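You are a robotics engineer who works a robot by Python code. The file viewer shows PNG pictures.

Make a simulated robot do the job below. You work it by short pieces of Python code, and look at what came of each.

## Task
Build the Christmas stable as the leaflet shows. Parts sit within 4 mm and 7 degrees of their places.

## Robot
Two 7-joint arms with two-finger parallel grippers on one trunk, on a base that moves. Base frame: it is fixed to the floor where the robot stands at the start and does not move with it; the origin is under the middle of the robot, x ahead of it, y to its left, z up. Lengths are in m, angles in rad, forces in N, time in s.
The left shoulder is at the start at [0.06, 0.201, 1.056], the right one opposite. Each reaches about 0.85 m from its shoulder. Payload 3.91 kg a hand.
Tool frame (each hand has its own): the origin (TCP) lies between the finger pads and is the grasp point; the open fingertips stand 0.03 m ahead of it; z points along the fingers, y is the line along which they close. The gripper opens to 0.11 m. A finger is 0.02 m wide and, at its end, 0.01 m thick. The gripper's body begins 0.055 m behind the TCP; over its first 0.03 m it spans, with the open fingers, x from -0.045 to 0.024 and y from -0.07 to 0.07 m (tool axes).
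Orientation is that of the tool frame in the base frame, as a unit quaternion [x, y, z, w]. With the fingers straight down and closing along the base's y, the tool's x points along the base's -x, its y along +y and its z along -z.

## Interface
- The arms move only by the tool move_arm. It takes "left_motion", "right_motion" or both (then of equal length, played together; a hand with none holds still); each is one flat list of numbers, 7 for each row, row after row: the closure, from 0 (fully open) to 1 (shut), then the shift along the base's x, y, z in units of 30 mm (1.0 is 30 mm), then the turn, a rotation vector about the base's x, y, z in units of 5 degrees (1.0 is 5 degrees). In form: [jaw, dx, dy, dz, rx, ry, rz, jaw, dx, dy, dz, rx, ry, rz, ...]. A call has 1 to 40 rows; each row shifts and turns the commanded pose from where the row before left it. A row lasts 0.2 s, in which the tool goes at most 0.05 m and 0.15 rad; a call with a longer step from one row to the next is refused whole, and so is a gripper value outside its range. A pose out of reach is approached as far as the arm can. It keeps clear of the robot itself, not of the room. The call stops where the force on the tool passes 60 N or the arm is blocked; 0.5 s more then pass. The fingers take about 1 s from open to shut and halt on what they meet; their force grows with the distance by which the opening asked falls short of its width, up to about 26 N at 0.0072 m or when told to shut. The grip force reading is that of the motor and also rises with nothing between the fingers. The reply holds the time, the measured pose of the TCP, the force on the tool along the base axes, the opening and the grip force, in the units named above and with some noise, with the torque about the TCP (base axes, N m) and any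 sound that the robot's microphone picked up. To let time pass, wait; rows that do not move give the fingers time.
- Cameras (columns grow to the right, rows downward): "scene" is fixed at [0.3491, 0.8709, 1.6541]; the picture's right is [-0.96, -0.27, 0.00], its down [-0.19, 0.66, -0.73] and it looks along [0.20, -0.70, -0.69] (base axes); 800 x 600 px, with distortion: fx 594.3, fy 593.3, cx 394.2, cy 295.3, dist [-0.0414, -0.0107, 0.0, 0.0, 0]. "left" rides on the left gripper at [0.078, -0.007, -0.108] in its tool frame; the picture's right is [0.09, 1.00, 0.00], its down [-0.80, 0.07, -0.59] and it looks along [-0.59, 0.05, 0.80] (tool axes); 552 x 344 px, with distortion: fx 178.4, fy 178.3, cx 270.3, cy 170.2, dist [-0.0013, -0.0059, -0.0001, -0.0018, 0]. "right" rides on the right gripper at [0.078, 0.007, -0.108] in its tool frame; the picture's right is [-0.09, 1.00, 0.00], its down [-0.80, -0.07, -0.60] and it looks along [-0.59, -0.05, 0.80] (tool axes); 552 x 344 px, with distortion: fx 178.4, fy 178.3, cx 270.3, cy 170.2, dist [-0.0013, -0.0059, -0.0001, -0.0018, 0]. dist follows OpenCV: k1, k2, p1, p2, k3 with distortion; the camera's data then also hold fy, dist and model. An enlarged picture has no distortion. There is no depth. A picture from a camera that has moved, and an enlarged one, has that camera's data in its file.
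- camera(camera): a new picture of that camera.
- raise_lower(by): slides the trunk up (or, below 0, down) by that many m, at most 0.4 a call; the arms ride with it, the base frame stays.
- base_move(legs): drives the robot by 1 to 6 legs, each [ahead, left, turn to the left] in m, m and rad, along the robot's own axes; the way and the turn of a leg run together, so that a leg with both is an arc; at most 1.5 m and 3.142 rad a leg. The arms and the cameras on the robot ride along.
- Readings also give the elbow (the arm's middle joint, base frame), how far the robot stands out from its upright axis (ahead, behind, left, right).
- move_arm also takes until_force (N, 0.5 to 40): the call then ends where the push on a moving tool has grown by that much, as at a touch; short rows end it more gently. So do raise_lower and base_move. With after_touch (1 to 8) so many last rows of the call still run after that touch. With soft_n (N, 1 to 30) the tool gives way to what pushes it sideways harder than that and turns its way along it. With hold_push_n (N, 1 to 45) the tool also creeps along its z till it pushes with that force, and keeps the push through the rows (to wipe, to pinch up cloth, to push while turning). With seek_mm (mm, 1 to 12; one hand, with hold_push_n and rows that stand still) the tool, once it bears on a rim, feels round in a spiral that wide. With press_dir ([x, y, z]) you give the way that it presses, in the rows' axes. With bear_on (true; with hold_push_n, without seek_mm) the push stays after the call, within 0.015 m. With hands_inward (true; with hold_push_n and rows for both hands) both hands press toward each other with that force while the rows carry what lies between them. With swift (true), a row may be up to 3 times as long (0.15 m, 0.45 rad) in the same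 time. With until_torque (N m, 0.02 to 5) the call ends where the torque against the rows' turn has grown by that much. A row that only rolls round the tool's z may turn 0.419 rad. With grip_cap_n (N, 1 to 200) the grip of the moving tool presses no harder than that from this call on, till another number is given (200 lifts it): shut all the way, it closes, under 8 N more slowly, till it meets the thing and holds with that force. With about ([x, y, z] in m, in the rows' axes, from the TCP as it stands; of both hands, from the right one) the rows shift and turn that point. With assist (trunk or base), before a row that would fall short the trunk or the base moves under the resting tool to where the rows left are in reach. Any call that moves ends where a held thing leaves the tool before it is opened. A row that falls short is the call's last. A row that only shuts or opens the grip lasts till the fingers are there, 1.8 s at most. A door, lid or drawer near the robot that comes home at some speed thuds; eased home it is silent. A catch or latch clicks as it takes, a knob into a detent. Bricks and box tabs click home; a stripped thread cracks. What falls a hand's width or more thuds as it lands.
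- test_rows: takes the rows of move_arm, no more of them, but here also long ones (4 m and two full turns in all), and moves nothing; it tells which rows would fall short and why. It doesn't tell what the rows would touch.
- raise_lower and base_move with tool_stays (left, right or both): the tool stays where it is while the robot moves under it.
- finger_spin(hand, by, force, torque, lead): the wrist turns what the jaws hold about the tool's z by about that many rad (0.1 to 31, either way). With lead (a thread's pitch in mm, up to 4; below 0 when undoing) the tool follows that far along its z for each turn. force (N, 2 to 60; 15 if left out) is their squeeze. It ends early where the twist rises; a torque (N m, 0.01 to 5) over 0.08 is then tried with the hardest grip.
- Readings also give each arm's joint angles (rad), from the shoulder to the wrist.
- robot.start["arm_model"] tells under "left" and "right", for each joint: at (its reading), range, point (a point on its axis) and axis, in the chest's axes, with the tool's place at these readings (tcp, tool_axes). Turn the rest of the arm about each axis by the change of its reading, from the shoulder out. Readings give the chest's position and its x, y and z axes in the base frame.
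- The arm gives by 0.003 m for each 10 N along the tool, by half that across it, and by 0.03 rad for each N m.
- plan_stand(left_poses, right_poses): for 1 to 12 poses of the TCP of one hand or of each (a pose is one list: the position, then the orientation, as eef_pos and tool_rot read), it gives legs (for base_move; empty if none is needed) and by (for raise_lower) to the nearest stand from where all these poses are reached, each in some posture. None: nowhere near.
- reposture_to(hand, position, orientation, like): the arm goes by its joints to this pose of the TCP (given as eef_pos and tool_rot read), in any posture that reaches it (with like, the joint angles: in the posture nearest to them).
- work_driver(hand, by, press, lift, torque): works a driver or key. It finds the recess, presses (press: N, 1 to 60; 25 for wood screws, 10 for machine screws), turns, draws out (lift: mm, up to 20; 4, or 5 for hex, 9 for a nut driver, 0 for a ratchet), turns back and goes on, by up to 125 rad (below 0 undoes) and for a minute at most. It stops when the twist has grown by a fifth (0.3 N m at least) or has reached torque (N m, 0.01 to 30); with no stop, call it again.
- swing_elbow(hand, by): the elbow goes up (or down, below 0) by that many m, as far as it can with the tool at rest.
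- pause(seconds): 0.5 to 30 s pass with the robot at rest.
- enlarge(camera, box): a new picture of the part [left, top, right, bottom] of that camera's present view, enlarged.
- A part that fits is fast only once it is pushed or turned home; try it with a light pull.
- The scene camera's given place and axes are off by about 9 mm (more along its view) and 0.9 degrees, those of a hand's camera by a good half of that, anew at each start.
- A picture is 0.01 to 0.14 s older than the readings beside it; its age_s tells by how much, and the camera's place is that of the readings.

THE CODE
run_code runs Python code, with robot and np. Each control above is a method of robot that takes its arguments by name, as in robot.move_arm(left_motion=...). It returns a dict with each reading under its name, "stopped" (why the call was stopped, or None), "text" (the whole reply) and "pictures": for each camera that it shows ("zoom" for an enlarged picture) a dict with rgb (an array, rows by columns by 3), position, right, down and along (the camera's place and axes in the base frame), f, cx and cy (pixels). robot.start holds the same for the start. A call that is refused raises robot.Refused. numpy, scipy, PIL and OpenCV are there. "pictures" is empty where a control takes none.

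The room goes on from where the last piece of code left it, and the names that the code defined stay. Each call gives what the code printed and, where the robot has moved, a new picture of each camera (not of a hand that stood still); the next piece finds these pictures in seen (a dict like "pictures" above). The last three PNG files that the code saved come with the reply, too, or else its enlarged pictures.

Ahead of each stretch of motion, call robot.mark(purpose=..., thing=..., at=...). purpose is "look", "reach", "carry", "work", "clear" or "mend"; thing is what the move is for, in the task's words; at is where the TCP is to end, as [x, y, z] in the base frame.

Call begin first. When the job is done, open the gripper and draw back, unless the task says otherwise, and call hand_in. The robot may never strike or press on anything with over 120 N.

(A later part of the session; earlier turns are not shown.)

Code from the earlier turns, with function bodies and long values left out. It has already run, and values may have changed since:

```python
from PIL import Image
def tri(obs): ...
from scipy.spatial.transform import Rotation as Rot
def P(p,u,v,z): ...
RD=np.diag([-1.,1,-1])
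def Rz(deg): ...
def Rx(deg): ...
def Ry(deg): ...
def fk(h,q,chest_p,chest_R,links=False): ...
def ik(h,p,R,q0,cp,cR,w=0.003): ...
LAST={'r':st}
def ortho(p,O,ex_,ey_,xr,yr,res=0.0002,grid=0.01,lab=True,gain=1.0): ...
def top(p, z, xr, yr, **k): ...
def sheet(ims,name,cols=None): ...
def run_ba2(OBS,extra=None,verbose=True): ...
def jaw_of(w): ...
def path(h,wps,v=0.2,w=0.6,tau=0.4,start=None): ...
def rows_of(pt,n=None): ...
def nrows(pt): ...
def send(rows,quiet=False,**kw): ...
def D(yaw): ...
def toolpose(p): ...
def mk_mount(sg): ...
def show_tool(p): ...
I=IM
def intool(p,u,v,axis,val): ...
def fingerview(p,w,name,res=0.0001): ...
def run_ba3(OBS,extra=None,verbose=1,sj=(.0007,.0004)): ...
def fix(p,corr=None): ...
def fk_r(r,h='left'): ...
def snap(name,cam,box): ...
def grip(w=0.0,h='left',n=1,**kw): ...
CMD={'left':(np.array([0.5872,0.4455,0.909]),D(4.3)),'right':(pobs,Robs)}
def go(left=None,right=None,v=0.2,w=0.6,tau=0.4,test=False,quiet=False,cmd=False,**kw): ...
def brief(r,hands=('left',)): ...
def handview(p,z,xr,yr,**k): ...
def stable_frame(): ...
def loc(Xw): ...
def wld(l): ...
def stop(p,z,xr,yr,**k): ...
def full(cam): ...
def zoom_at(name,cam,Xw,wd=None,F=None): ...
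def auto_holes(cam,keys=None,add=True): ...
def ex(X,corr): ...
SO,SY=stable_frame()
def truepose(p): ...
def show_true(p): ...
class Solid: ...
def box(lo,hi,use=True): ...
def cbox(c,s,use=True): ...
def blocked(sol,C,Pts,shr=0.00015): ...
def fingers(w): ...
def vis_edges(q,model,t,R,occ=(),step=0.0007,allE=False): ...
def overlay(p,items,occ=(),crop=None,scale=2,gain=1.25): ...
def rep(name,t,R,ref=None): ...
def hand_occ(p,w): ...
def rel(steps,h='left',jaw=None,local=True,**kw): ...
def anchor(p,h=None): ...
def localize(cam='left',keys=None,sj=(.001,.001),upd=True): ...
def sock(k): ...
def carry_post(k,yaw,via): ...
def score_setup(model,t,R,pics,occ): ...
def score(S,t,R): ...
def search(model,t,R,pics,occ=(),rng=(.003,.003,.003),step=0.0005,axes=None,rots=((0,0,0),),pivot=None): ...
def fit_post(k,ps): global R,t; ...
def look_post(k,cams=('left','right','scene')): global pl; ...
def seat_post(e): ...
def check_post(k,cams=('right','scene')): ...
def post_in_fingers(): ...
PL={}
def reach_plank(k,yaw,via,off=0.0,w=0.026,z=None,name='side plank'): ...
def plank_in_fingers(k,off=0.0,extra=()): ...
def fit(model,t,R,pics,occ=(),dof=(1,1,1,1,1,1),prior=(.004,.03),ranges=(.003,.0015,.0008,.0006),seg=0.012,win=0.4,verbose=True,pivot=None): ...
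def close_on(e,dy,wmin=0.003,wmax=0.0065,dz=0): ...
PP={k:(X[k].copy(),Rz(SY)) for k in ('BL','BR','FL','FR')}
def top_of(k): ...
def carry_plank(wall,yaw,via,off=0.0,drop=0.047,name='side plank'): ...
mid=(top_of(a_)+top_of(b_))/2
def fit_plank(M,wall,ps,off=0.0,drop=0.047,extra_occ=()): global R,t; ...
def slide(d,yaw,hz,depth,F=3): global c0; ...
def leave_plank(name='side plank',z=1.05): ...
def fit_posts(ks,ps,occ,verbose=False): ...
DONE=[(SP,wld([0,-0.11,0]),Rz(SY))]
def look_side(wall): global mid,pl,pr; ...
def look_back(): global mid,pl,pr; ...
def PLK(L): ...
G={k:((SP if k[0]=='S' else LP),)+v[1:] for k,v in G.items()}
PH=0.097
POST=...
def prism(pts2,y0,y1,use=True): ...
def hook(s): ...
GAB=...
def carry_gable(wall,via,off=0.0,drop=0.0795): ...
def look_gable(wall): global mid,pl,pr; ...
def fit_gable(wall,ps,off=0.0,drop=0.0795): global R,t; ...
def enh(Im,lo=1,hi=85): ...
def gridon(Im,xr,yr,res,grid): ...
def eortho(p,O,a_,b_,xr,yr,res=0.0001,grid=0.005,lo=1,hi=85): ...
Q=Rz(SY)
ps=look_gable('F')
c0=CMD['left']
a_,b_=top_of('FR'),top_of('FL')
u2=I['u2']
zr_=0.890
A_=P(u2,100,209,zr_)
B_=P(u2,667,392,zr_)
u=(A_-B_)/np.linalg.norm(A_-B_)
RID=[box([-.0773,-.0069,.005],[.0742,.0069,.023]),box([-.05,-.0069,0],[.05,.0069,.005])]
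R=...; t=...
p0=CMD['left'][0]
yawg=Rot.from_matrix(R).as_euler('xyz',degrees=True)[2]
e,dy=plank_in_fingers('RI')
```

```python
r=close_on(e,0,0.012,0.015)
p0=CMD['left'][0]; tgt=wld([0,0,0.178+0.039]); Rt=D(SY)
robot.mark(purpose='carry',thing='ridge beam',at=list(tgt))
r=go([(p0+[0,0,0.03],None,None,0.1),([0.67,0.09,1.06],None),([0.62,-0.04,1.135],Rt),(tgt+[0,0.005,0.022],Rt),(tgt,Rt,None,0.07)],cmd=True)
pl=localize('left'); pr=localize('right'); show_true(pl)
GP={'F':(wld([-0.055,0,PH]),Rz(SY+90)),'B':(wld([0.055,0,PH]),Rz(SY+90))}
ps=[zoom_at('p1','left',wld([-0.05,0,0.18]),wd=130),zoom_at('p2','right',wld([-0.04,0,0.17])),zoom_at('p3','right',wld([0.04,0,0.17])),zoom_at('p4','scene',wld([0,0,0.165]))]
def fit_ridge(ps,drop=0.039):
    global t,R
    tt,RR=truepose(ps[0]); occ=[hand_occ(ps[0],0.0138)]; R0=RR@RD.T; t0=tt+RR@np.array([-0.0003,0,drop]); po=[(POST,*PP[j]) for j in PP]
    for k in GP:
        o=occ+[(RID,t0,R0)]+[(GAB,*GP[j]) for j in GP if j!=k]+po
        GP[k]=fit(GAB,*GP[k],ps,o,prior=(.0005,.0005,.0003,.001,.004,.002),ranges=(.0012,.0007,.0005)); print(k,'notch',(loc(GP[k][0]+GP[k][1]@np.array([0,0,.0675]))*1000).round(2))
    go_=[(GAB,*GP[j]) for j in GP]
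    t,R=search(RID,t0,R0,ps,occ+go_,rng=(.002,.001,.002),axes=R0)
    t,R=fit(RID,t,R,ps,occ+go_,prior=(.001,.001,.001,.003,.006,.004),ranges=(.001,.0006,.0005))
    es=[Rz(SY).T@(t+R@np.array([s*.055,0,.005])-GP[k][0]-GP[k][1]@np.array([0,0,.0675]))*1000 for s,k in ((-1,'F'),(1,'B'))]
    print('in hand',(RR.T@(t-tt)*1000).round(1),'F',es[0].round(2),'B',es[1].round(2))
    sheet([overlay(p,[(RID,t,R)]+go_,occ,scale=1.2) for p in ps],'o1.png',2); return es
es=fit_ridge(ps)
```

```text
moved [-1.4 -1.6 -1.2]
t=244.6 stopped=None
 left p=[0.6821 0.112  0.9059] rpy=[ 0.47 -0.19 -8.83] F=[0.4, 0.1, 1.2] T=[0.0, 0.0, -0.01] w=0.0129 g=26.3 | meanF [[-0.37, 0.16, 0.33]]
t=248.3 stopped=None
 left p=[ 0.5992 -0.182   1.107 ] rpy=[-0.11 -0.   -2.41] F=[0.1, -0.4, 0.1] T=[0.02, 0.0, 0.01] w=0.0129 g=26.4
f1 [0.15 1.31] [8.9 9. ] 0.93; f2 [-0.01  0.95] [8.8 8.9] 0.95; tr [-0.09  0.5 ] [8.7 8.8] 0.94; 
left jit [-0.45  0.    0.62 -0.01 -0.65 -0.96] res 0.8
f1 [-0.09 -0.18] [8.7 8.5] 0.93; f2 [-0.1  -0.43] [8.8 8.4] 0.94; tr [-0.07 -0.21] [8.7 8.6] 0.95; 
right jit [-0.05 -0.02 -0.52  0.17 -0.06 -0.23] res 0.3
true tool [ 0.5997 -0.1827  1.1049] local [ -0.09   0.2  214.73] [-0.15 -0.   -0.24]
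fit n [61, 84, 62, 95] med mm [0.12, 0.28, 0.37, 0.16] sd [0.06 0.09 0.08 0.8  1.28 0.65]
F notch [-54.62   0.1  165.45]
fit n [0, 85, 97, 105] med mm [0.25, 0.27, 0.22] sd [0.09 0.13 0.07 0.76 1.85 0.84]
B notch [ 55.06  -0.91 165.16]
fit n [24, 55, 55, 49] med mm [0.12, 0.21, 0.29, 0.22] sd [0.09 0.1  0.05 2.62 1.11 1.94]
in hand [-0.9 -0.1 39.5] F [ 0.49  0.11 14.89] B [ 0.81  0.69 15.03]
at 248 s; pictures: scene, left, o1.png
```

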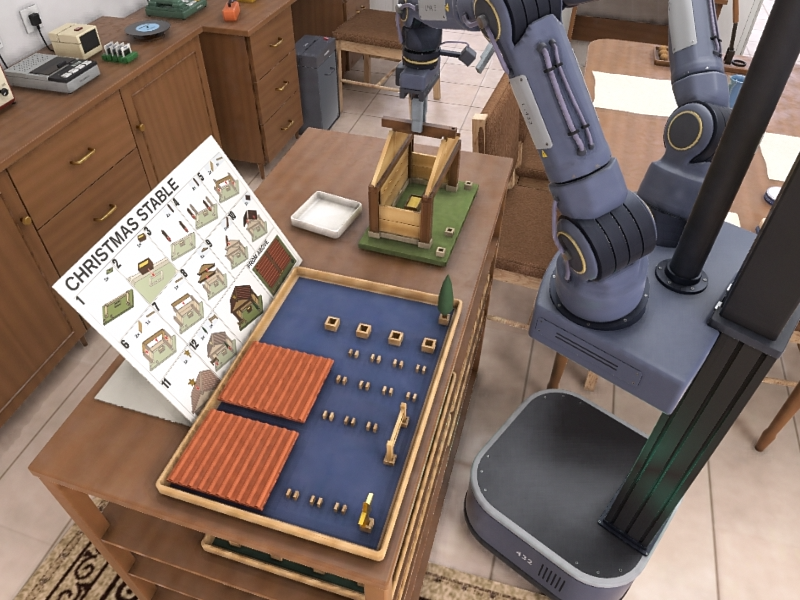

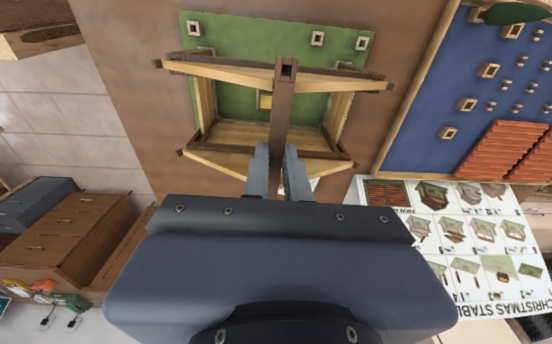

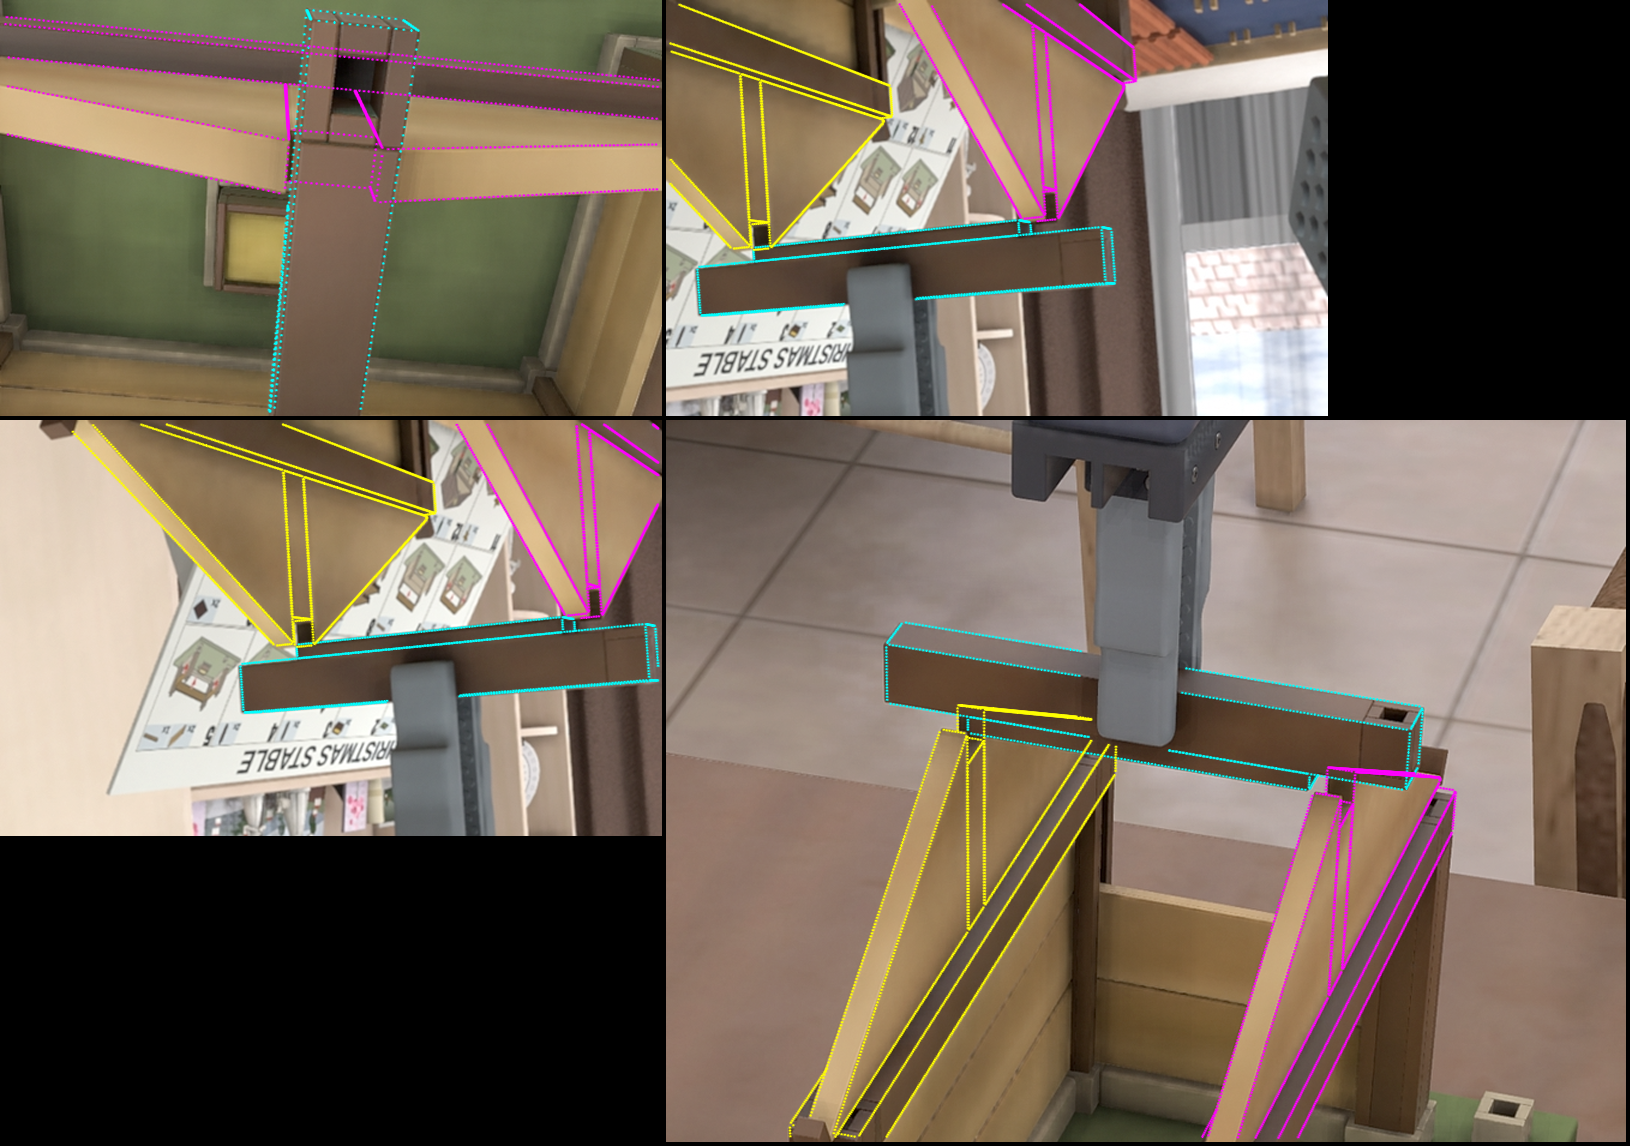

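```python
anchor(ps[0]); c0=CMD['left']
snap('v1','left',[470,100,552,190])
r=rel([(-0.65,-0.15,-1.2),(0,0,-1.2)]+[(0,0,-1.7)]*9,until_force=3)
pr=localize('right')
zoom_at('p2','right',wld([-0.02,0,0.16])); zoom_at('p4','scene',wld([0,0,0.165]))
sheet([Image.fromarray(I[n]['rgb']) for n in ('p2','p4')],'o1.png')
sheet([enh(Image.fromarray(I[n]['rgb']).resize((1104,694),Image.BICUBIC),0.2,80) for n in ('v1','u3')],'o2.png',1)
```

```text
t=250.4 stopped=stopped in row 8 (left hand): the force on the tool changed by as much as was asked; the commanded pose now lies on the row's line, as far along as the tool got
 left p=[ 0.5987 -0.1818  1.0967] rpy=[-0.11 -0.23 -2.52] F=[-0.5, 1.1, 1.4] T=[0.01, -0.05, 0.02] w=0.0129 g=26.5 | stopped in row 8 (left hand): the force on the tool changed by as much as was asked; the commanded pose now lies on the row's line, as far along as the tool got
  moved [ -0.5   0.2 -10.3]
f1 [-0.05  0.22] [8.6 8.5] 0.93; f2 [ 0.05 -0.08] [8.8 8.4] 0.94; tr [0.08 0.12] [8.7 8.5] 0.95; 
right jit [ 0.02 -0.   -0.58  0.1  -0.18 -0.24] res 0.6
at 250 s; pictures: scene, left, o1.png, o2.png
```

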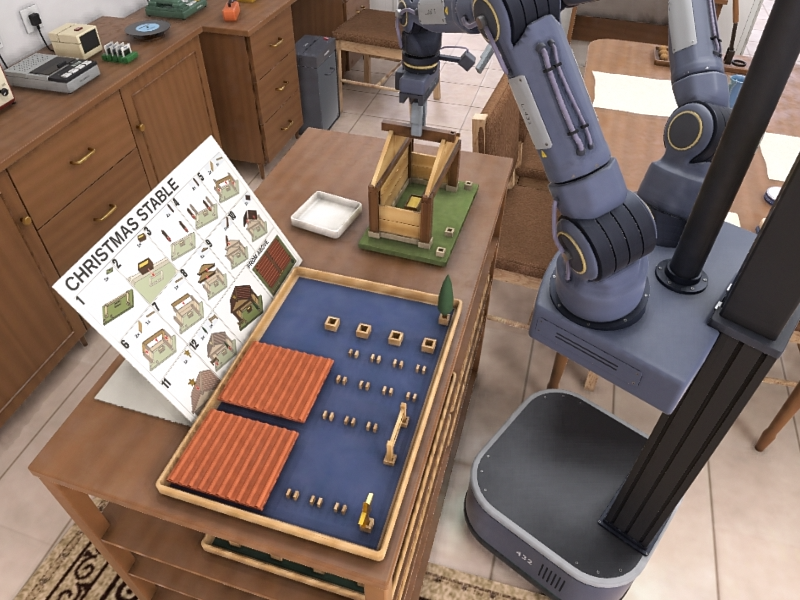

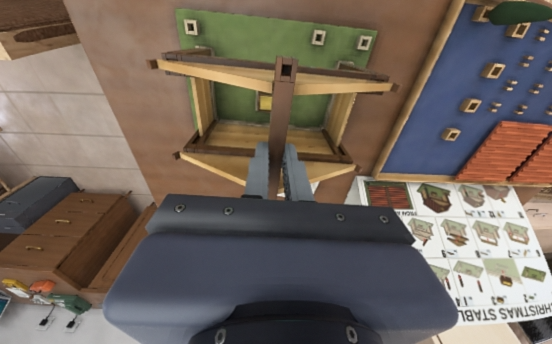

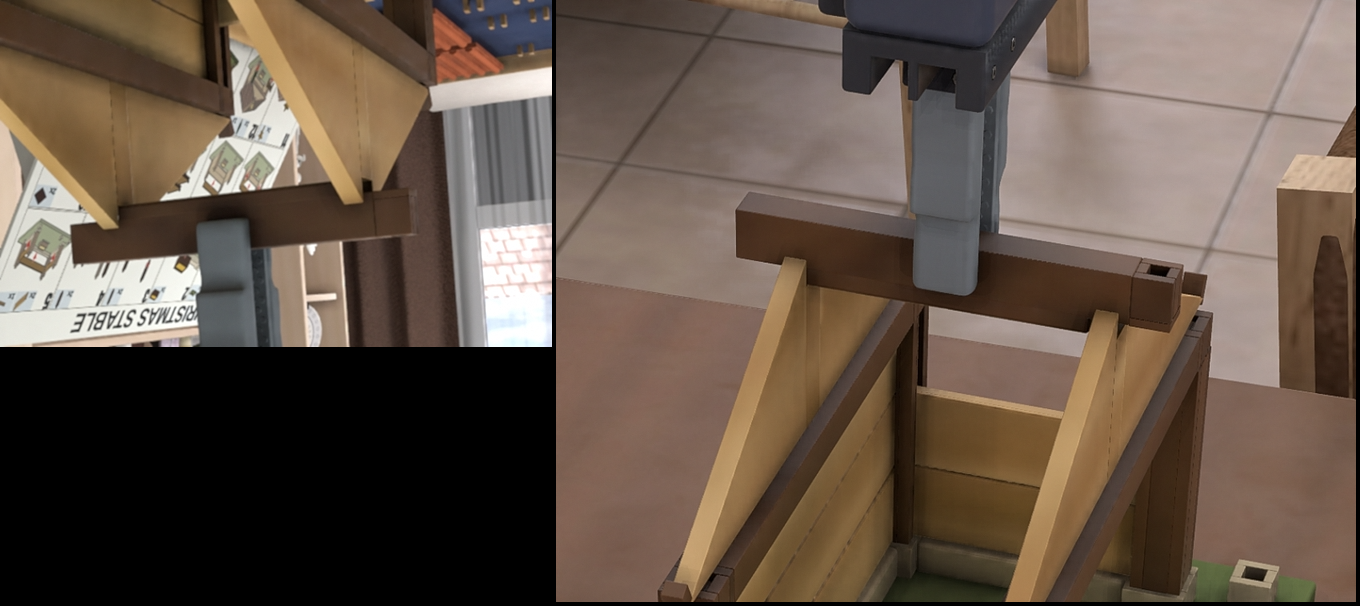

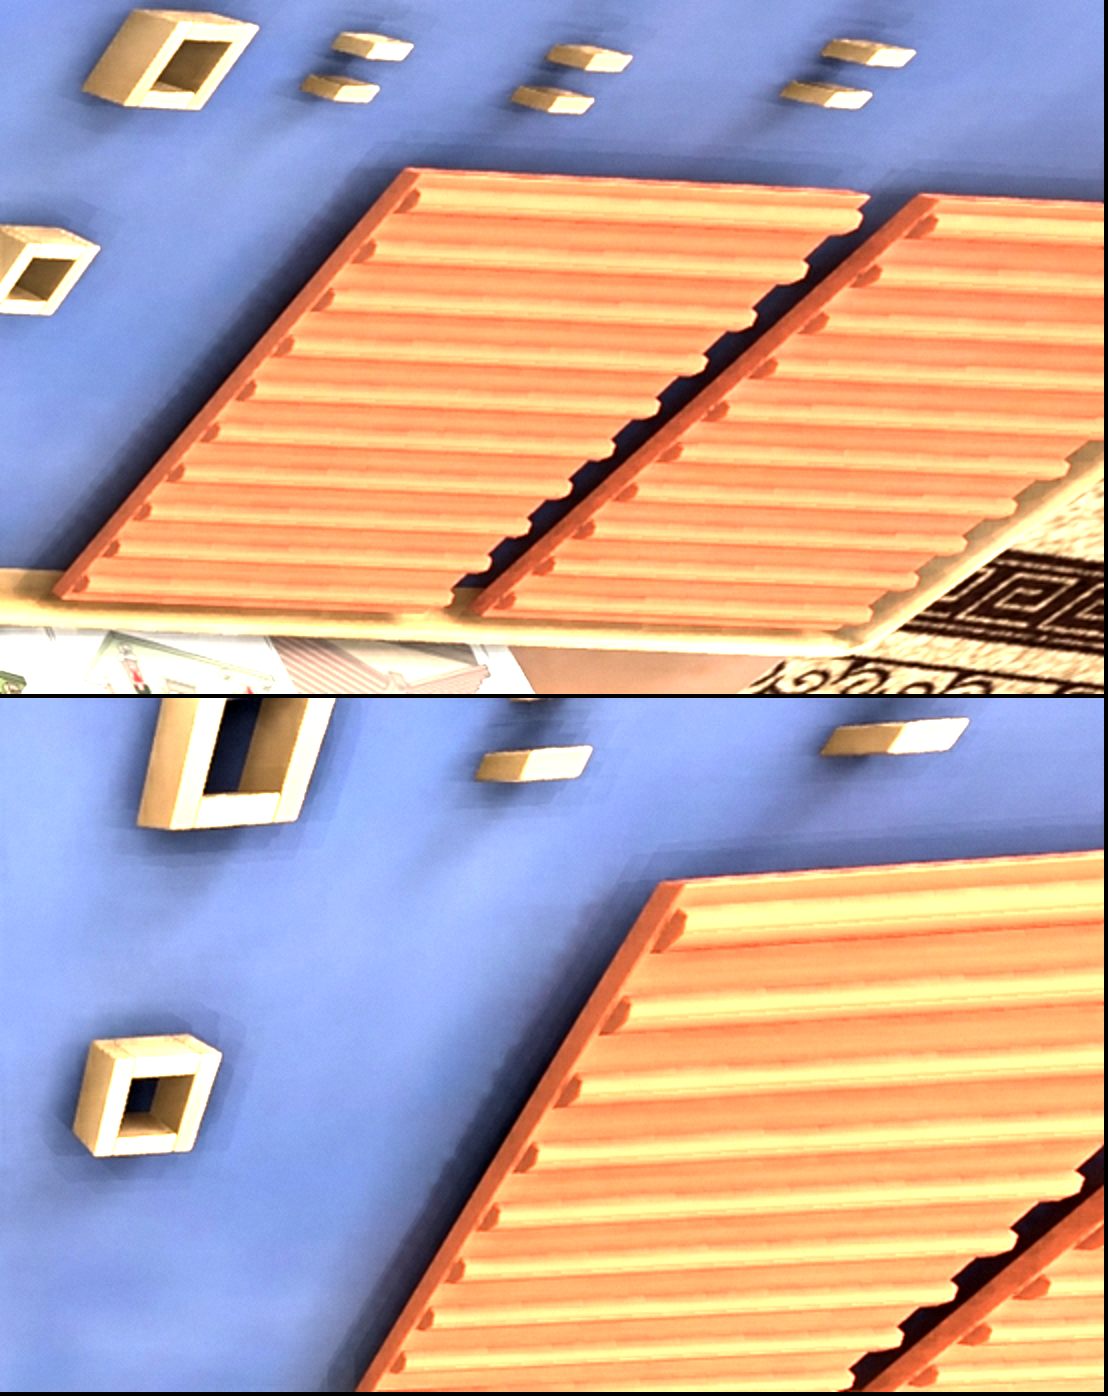

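```python
pl=localize('left'); show_true(pl)
ps=[zoom_at('p1','left',wld([-0.05,0,0.18]),wd=130),zoom_at('p2','right',wld([-0.04,0,0.17])),zoom_at('p3','right',wld([0.04,0,0.17])),zoom_at('p4','scene',wld([0,0,0.165]))]
es=fit_ridge(ps)
sheet([eortho(ps[3],wld([0,0.007,0]),Q[:,0],[0,0,1],(0.085,-0.085),(0.195,0.15),res=0.00011,hi=80),eortho(ps[1],wld([0,-0.007,0]),Q[:,0],[0,0,1],(0.085,-0.085),(0.195,0.15),res=0.00011,hi=70),eortho(u2,PL['RI'][0]+PL['RI'][1][:,1]*0.007,PL['RI'][1][:,0],[0,0,1],(0.085,-0.085),(0.03,-0.005),res=0.00011,hi=90)],'o1.png',1)
r=robot.pause(seconds=0.5); brief(r); LAST['r']=r
```

```text
f1 [ 0.25 -0.44] [8.9 8.9] 0.93; f2 [ 0.23 -0.62] [8.8 8.9] 0.95; tr [ 0.39 -0.79] [8.7 8.8] 0.94; 
left jit [ 0.01  0.08 -0.58 -0.29  0.64 -0.39] res 0.6
true tool [ 0.6001 -0.1823  1.0964] local [  0.29   0.55 206.19] [-0.14 -0.14 -0.21]
fit n [58, 85, 62, 93] med mm [0.1, 0.28, 0.36, 0.17] sd [0.06 0.09 0.08 0.73 1.29 0.65]
F notch [-54.48   0.17 165.67]
fit n [0, 82, 95, 97] med mm [0.25, 0.3, 0.21] sd [0.1  0.15 0.07 0.76 2.07 0.95]
B notch [ 55.38  -0.68 165.17]
fit n [25, 45, 45, 46] med mm [0.13, 0.38, 0.39, 0.21] sd [0.1  0.1  0.05 2.61 1.17 1.91]
in hand [-1.  -0.1 39.5] F [0.87 0.39 5.81] B [1.02 0.8  6.67]
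t=250.9 stopped=None
 left p=[ 0.5986 -0.1818  1.0967] rpy=[-0.11 -0.23 -2.52] F=[-0.8, 0.5, 2.0] T=[0.04, -0.03, 0.0] w=0.0129 g=26.2 | meanF [[-0.33, 0.04, 1.44]]
at 251 s; pictures: scene, o1.png
```

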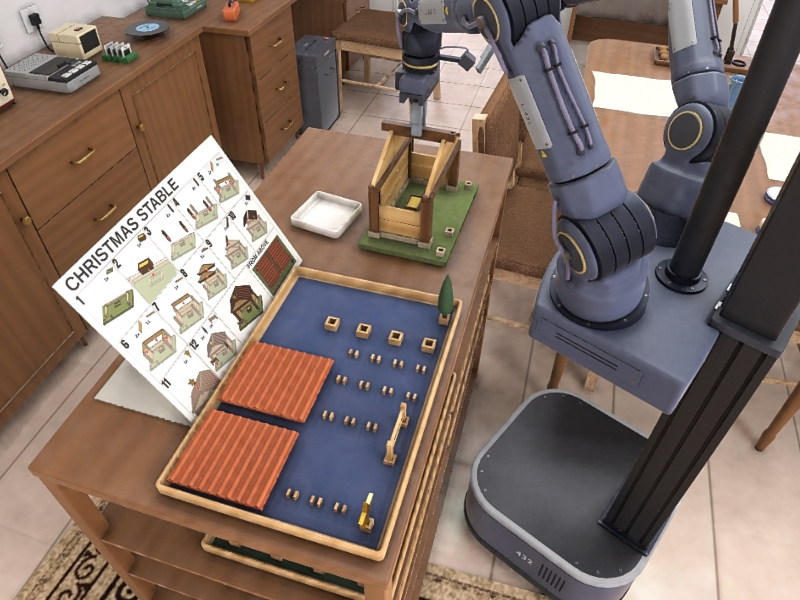

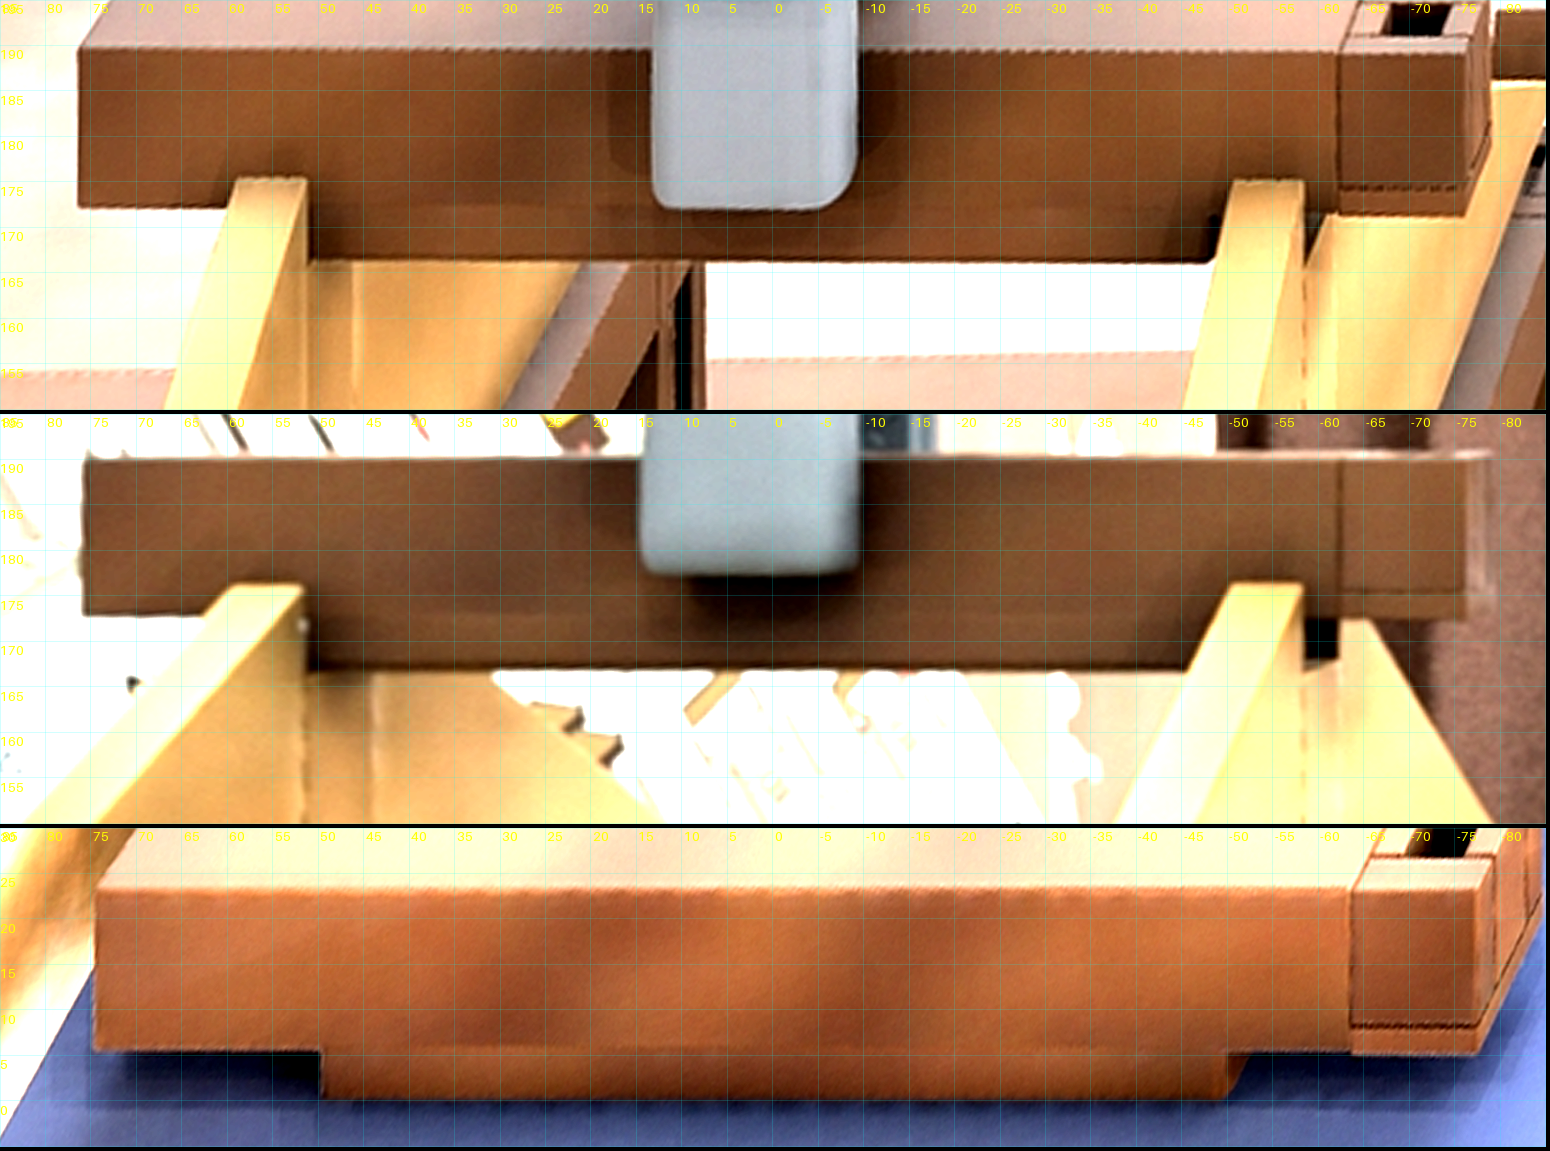

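```python
anchor(ps[0]); c0=CMD['left']
robot.mark(purpose='carry',thing='ridge beam',at=list(c0[0]-[0.0014,0,0.006]))
r=rel([(-0.7,-0.1,0.7),(-0.8,-0.1,0)]+[(0,0,-1.6)]*6,until_force=3)
pr=localize('right')
zoom_at('p2','right',wld([-0.02,0,0.16])); zoom_at('p4','scene',wld([0,0,0.165]))
sheet([eortho(I['p4'],wld([0,0.007,0]),Q[:,0],[0,0,1],(0.085,-0.085),(0.195,0.15),res=0.00011,hi=80),eortho(I['p2'],wld([0,-0.007,0]),Q[:,0],[0,0,1],(0.085,-0.085),(0.195,0.15),res=0.00011,hi=70)],'o1.png',1)
```

```text
t=253.1 stopped=stopped in row 8 (left hand): the force on the tool changed by as much as was asked; the commanded pose now lies on the row's line, as far along as the tool got
 left p=[ 0.5979 -0.184   1.0917] rpy=[-0.11 -0.12 -2.52] F=[-0.3, 0.0, 2.0] T=[-0.01, -0.01, -0.01] w=0.0129 g=26.3 | stopped in row 8 (left hand): the force on the tool changed by as much as was asked; the commanded pose now lies on the row's line, as far along as the tool got
  moved [-0.6 -2.2 -5. ]
f1 [-0.04  0.27] [8.6 8.5] 0.92; f2 [ 0.03 -0.07] [8.8 8.4] 0.94; tr [0.02 0.03] [8.7 8.6] 0.95; 
right jit [-0.05 -0.01 -0.51  0.14 -0.14 -0.26] res 0.5
at 253 s; pictures: scene, left, o1.png
```

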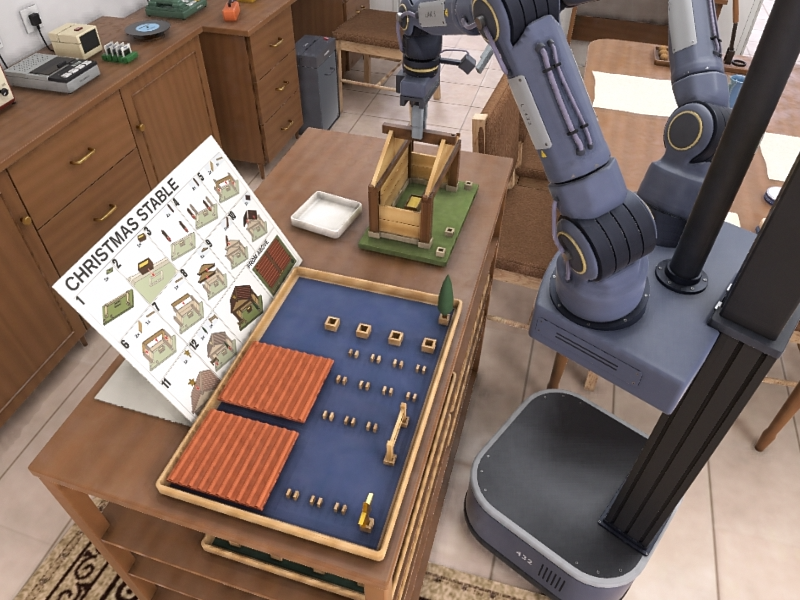

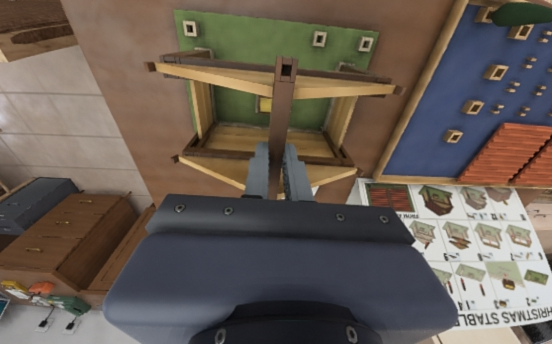

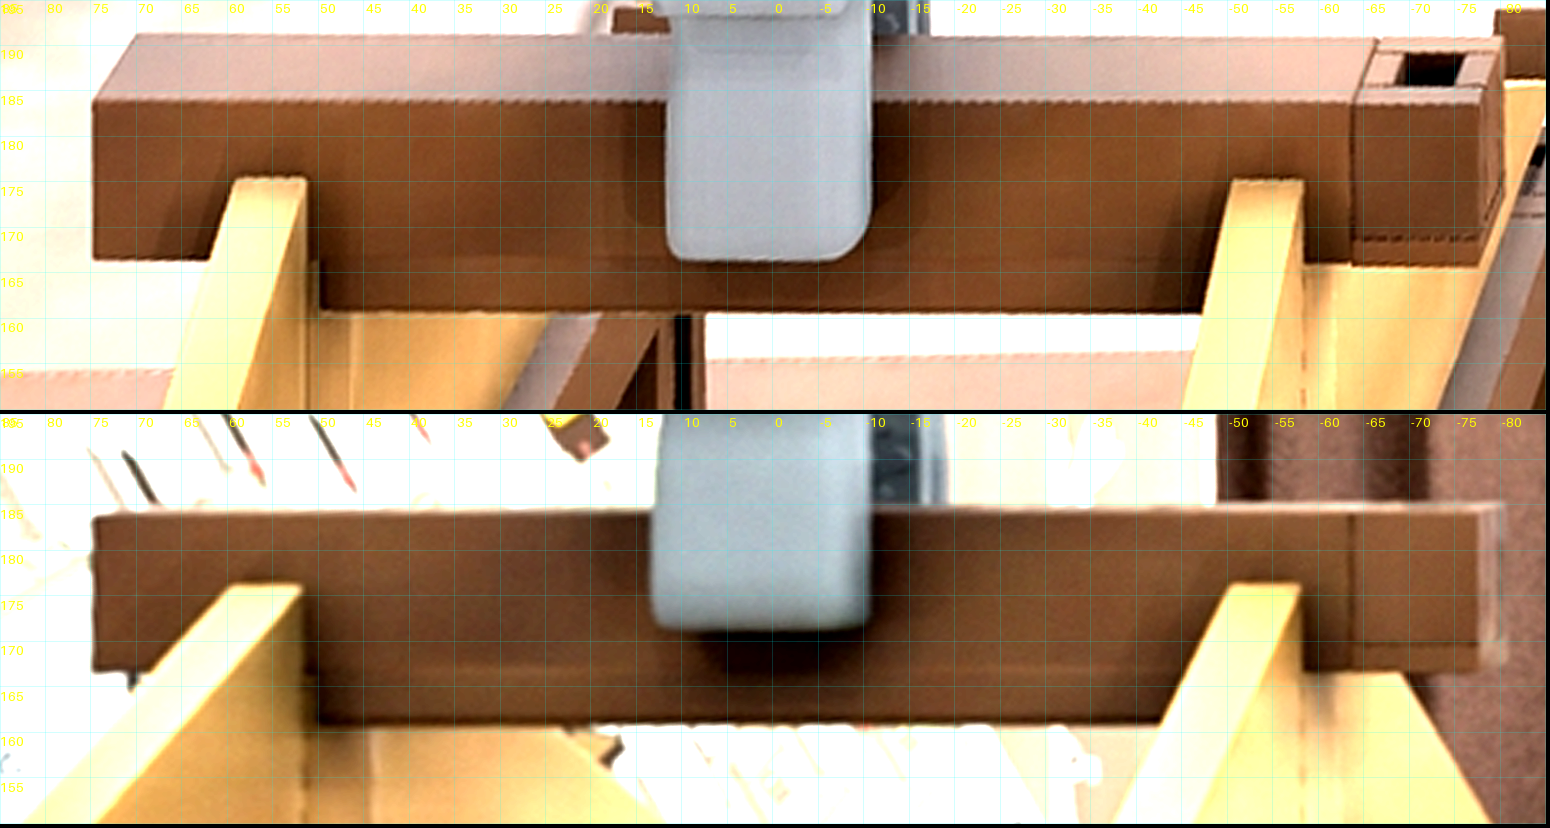

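```python
CMD['left']=(c0[0]+Rz(SY)@np.array([-1.5,-0.2,-5.6])/1000,c0[1])
snap('w1','scene',[212,335,345,435]); snap('w2','scene',[165,405,298,505]); snap('w3','scene',[200,425,333,525]); zoom_at('w4','right',[0.63,0.3,0.875])
ROOF=[box([-.075,-.065,-.004],[.075,.065,0])]
RP={}
for k,c0_,ns in (('R1',[0.696,0.3445],['w1','u3','v1','r4','r3','b1']),('R2',[0.697,0.4945],['w2','w3','v1','r6','b1','u1'])):
    ps=[I[n] for n in ns]
    t,R=search(ROOF,np.array(c0_+[0.8785]),np.eye(3),ps,rng=(.002,.002,.002),step=0.001,rots=[(0,0,a_) for a_ in (-.5,0,.5)])
    t,R=fit(ROOF,t,R,ps,prior=(.002,.01),ranges=(.0015,.001)); RP[k]=(t,R); print(k,t,Rot.from_matrix(R).as_euler('xyz',degrees=True).round(2))
sheet([overlay(I[n],[(ROOF,*RP[k]) for k in RP],scale=1) for n in ('w1','w3','u3','r4','r6','w4')],'o1.png',2)
t,R=RP['R1']
sheet([eortho(I['u3'],t-R[:,1]*0.065,R[:,0],[0,0,1],(-0.085,0.0),(0.008,-0.02),res=0.00007,grid=0.002,lo=0,hi=75),
eortho(I['w1'],t+R[:,1]*0.065,R[:,0],[0,0,1],(-0.085,0.085),(0.008,-0.02),res=0.00014,grid=0.005,lo=0,hi=60),
eortho(I['w4'],t-R[:,1]*0.065,R[:,0],[0,0,1],(-0.085,0.0),(0.008,-0.02),res=0.00007,grid=0.002,lo=0,hi=85)],'o2.png',1)
```

```text
fit n [72, 40, 72, 13, 41, 12] med mm [0.19, 0.55, 0.42, 0.44, 0.25, 0.25] sd [0.06 0.07 0.08 1.18 1.45 1.07]
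R1 [0.6956 0.343  0.8794] [ 0.24  0.1  -0.29]
fit n [65, 45, 52, 8, 32, 36] med mm [0.16, 0.13, 0.25, 0.19, 0.6, 0.86] sd [0.06 0.06 0.08 1.29 1.45 0.98]
R2 [0.6964 0.4924 0.8791] [ 0.14 -0.2  -0.08]
at 253 s; pictures: o1.png, o2.png
```

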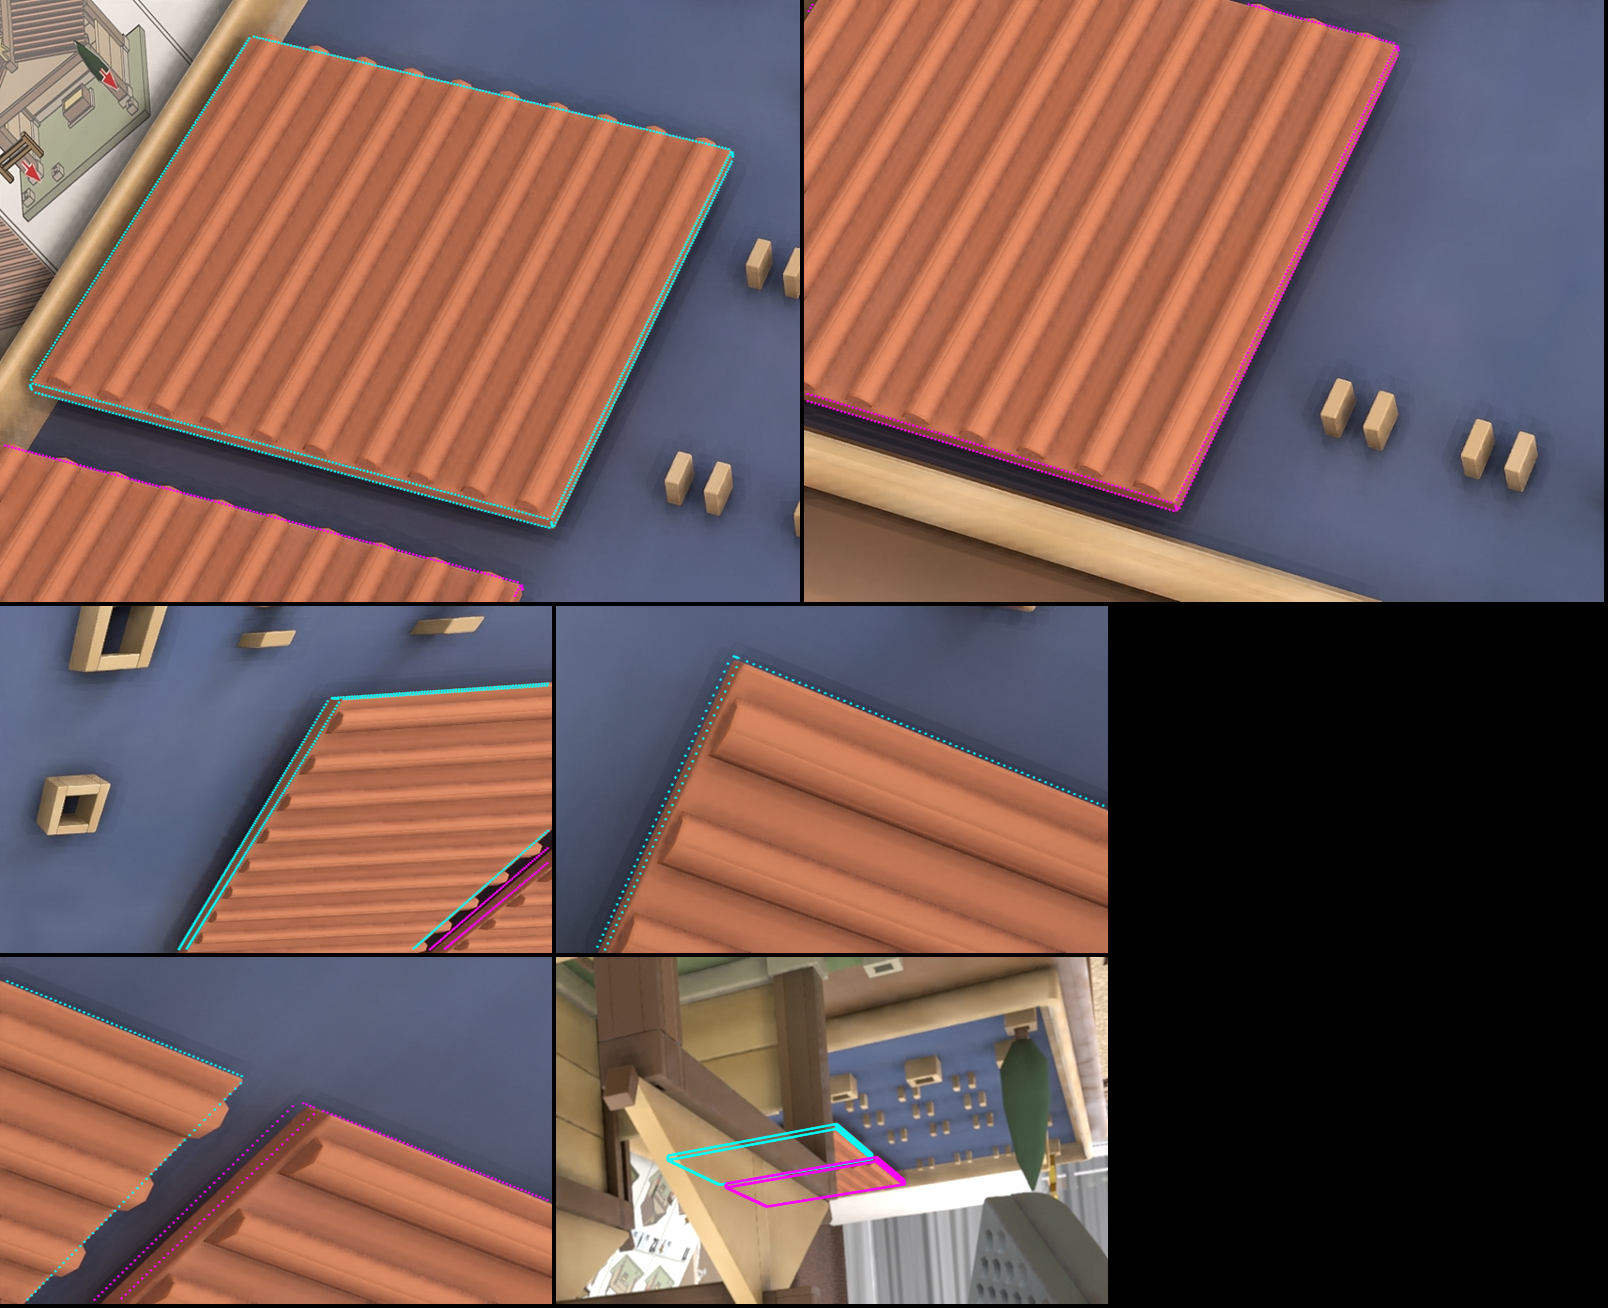

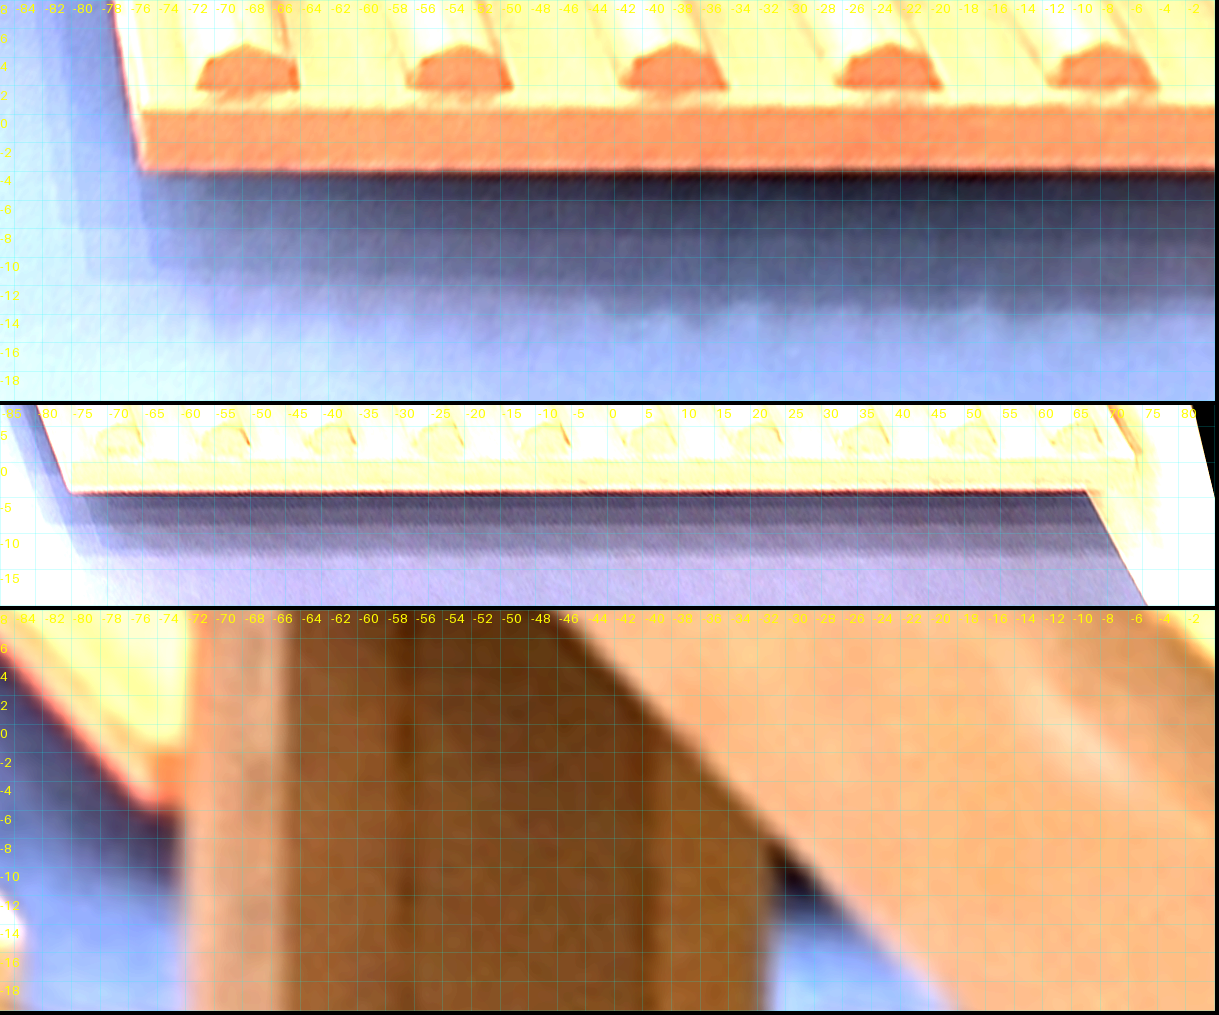

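```python
def EDGE(alpha,roll=0,yaw=0):
    """tool z ahead and alpha below level, tool x to the left, tool y up"""
    B=np.array([[0,1,0],[0,0,1],[1,0,0]],float).T
    return Rz(yaw)@Rx(roll)@Ry(alpha)@B
print(EDGE(50))
r=LAST['r']; cp=np.array(r['chest position'])+[-0.095,0.02,0]; cR=np.array(r['chest axes']).T
q=np.array(r['left_joint angles'])
seq=[([0.505,-0.163,1.13],D(SY)),([0.53,0.1,1.1],EDGE(70,0,-45)),([0.59,0.343,0.96],EDGE(50)),([0.61,0.343,0.905],EDGE(50)),([0.62,0.343,0.94],EDGE(30)),([0.60,0.34,1.05],EDGE(10)),([0.53,0.1,1.12],EDGE(0)),([0.51,-0.112,1.035],EDGE(0,-28,SY)),([0.505,-0.245,1.035],EDGE(0,28,SY)),([0.53,0.1,1.12],EDGE(0)),([0.61,0.48,0.905],EDGE(50)),([0.62,0.48,0.94],EDGE(30)),([0.477,0.53,0.95],D(-90)),([0.53,-0.18,1.15],D(-90)),([0.51,-0.085,0.95],D(-90)),([0.464,0.125,0.97],D(-90)),([0.506,-0.304,1.0],D(-90))]
for p,R_ in seq:
    q,e=ik('left',np.array(p),R_,q,cp,cR); L_=fk('left',q,cp,cR,True)[2]; print(p,q.round(2),round(e,4),'elbow',L_[3].round(2),'wrist',L_[5].round(2))
```

```text
[[ 0.      0.766   0.6428]
 [ 1.      0.      0.    ]
 [ 0.      0.6428 -0.766 ]]
[0.505, -0.163, 1.13] [-0.45  0.67 -0.07  1.26 -0.28  1.35  0.86] 0.0 elbow [0.32 0.08 1.4 ] wrist [ 0.51 -0.16  1.33]
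[0.53, 0.1, 1.1] [ 0.1   0.1  -0.14  1.9  -0.16  0.77 -2.13] 0.0002 elbow [0.22 0.25 1.44] wrist [0.48 0.15 1.29]
[0.59, 0.343, 0.96] [ 1.33  0.43  0.47  1.94 -0.26 -0.06 -1.98] 0.0002 elbow [0.27 0.35 1.37] wrist [0.46 0.34 1.12]
[0.61, 0.343, 0.905] [ 1.22  0.6   0.35  1.85 -0.24 -0.15 -2.02] 0.0 elbow [0.31 0.36 1.33] wrist [0.48 0.34 1.06]
[0.62, 0.343, 0.94] [ 1.43  0.65  0.53  1.95 -0.51 -0.55 -1.91] 0.0 elbow [0.29 0.4  1.31] wrist [0.44 0.34 1.04]
[0.6, 0.34, 1.05] [ 1.6   0.48  0.65  2.12 -0.69 -0.88 -1.74] 0.0 elbow [0.24 0.38 1.35] wrist [0.4  0.34 1.09]
[0.53, 0.1, 1.12] [ 0.89  0.55  0.83  2.55  0.19 -1.62 -2.32] 0.0001 elbow [0.34 0.31 1.35] wrist [0.33 0.1  1.12]
[0.51, -0.112, 1.035] [-0.02  1.13  0.47  2.13  0.52 -1.99 -1.74] 0.0002 elbow [0.44 0.06 1.26] wrist [ 0.31 -0.1   1.04]
[0.505, -0.245, 1.035] [-0.38  1.25  0.36  1.7   0.76 -1.81 -2.77] 0.0001 elbow [ 0.38 -0.04  1.26] wrist [ 0.3  -0.24  1.03]
[0.53, 0.1, 1.12] [ 0.25  0.4   0.11  2.55  0.25 -1.54 -1.98] 0.0001 elbow [0.32 0.22 1.41] wrist [0.33 0.1  1.12]
[0.61, 0.48, 0.905] [ 0.64  0.86 -0.92  1.51 -1.39 -0.86 -0.42] 0.0002 elbow [0.42 0.26 1.28] wrist [0.48 0.48 1.06]
[0.62, 0.48, 0.94] [ 0.72  0.83 -0.84  1.61 -1.01 -1.08 -0.77] 0.0 elbow [0.41 0.28 1.28] wrist [0.44 0.48 1.04]
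[0.477, 0.53, 0.95] [ 0.54  1.09 -1.59  1.36 -1.92 -1.36  0.06] 0.0001 elbow [0.46 0.23 1.22] wrist [0.48 0.53 1.15]
[0.53, -0.18, 1.15] [-0.92  1.38 -1.86  1.06 -1.96 -1.83  1.72] 0.0001 elbow [ 0.23 -0.14  1.28] wrist [ 0.53 -0.18  1.35]
[0.51, -0.085, 0.95] [-0.94  1.66 -1.69  1.66 -1.75 -1.46  1.29] 0.0001 elbow [ 0.21 -0.17  1.19] wrist [ 0.51 -0.09  1.16]
[0.464, 0.125, 0.97] [-0.71  1.45 -1.81  2.09 -1.85 -1.38  0.59] 0.0 elbow [ 0.29 -0.13  1.24] wrist [0.46 0.12 1.18]
[0.506, -0.304, 1.0] [-0.9   1.65 -1.7   0.87 -1.78 -1.62  2.02] 0.0002 elbow [ 0.23 -0.17  1.19] wrist [ 0.51 -0.3   1.2 ]
at 253 s; pictures: none, as the robot has not moved
```

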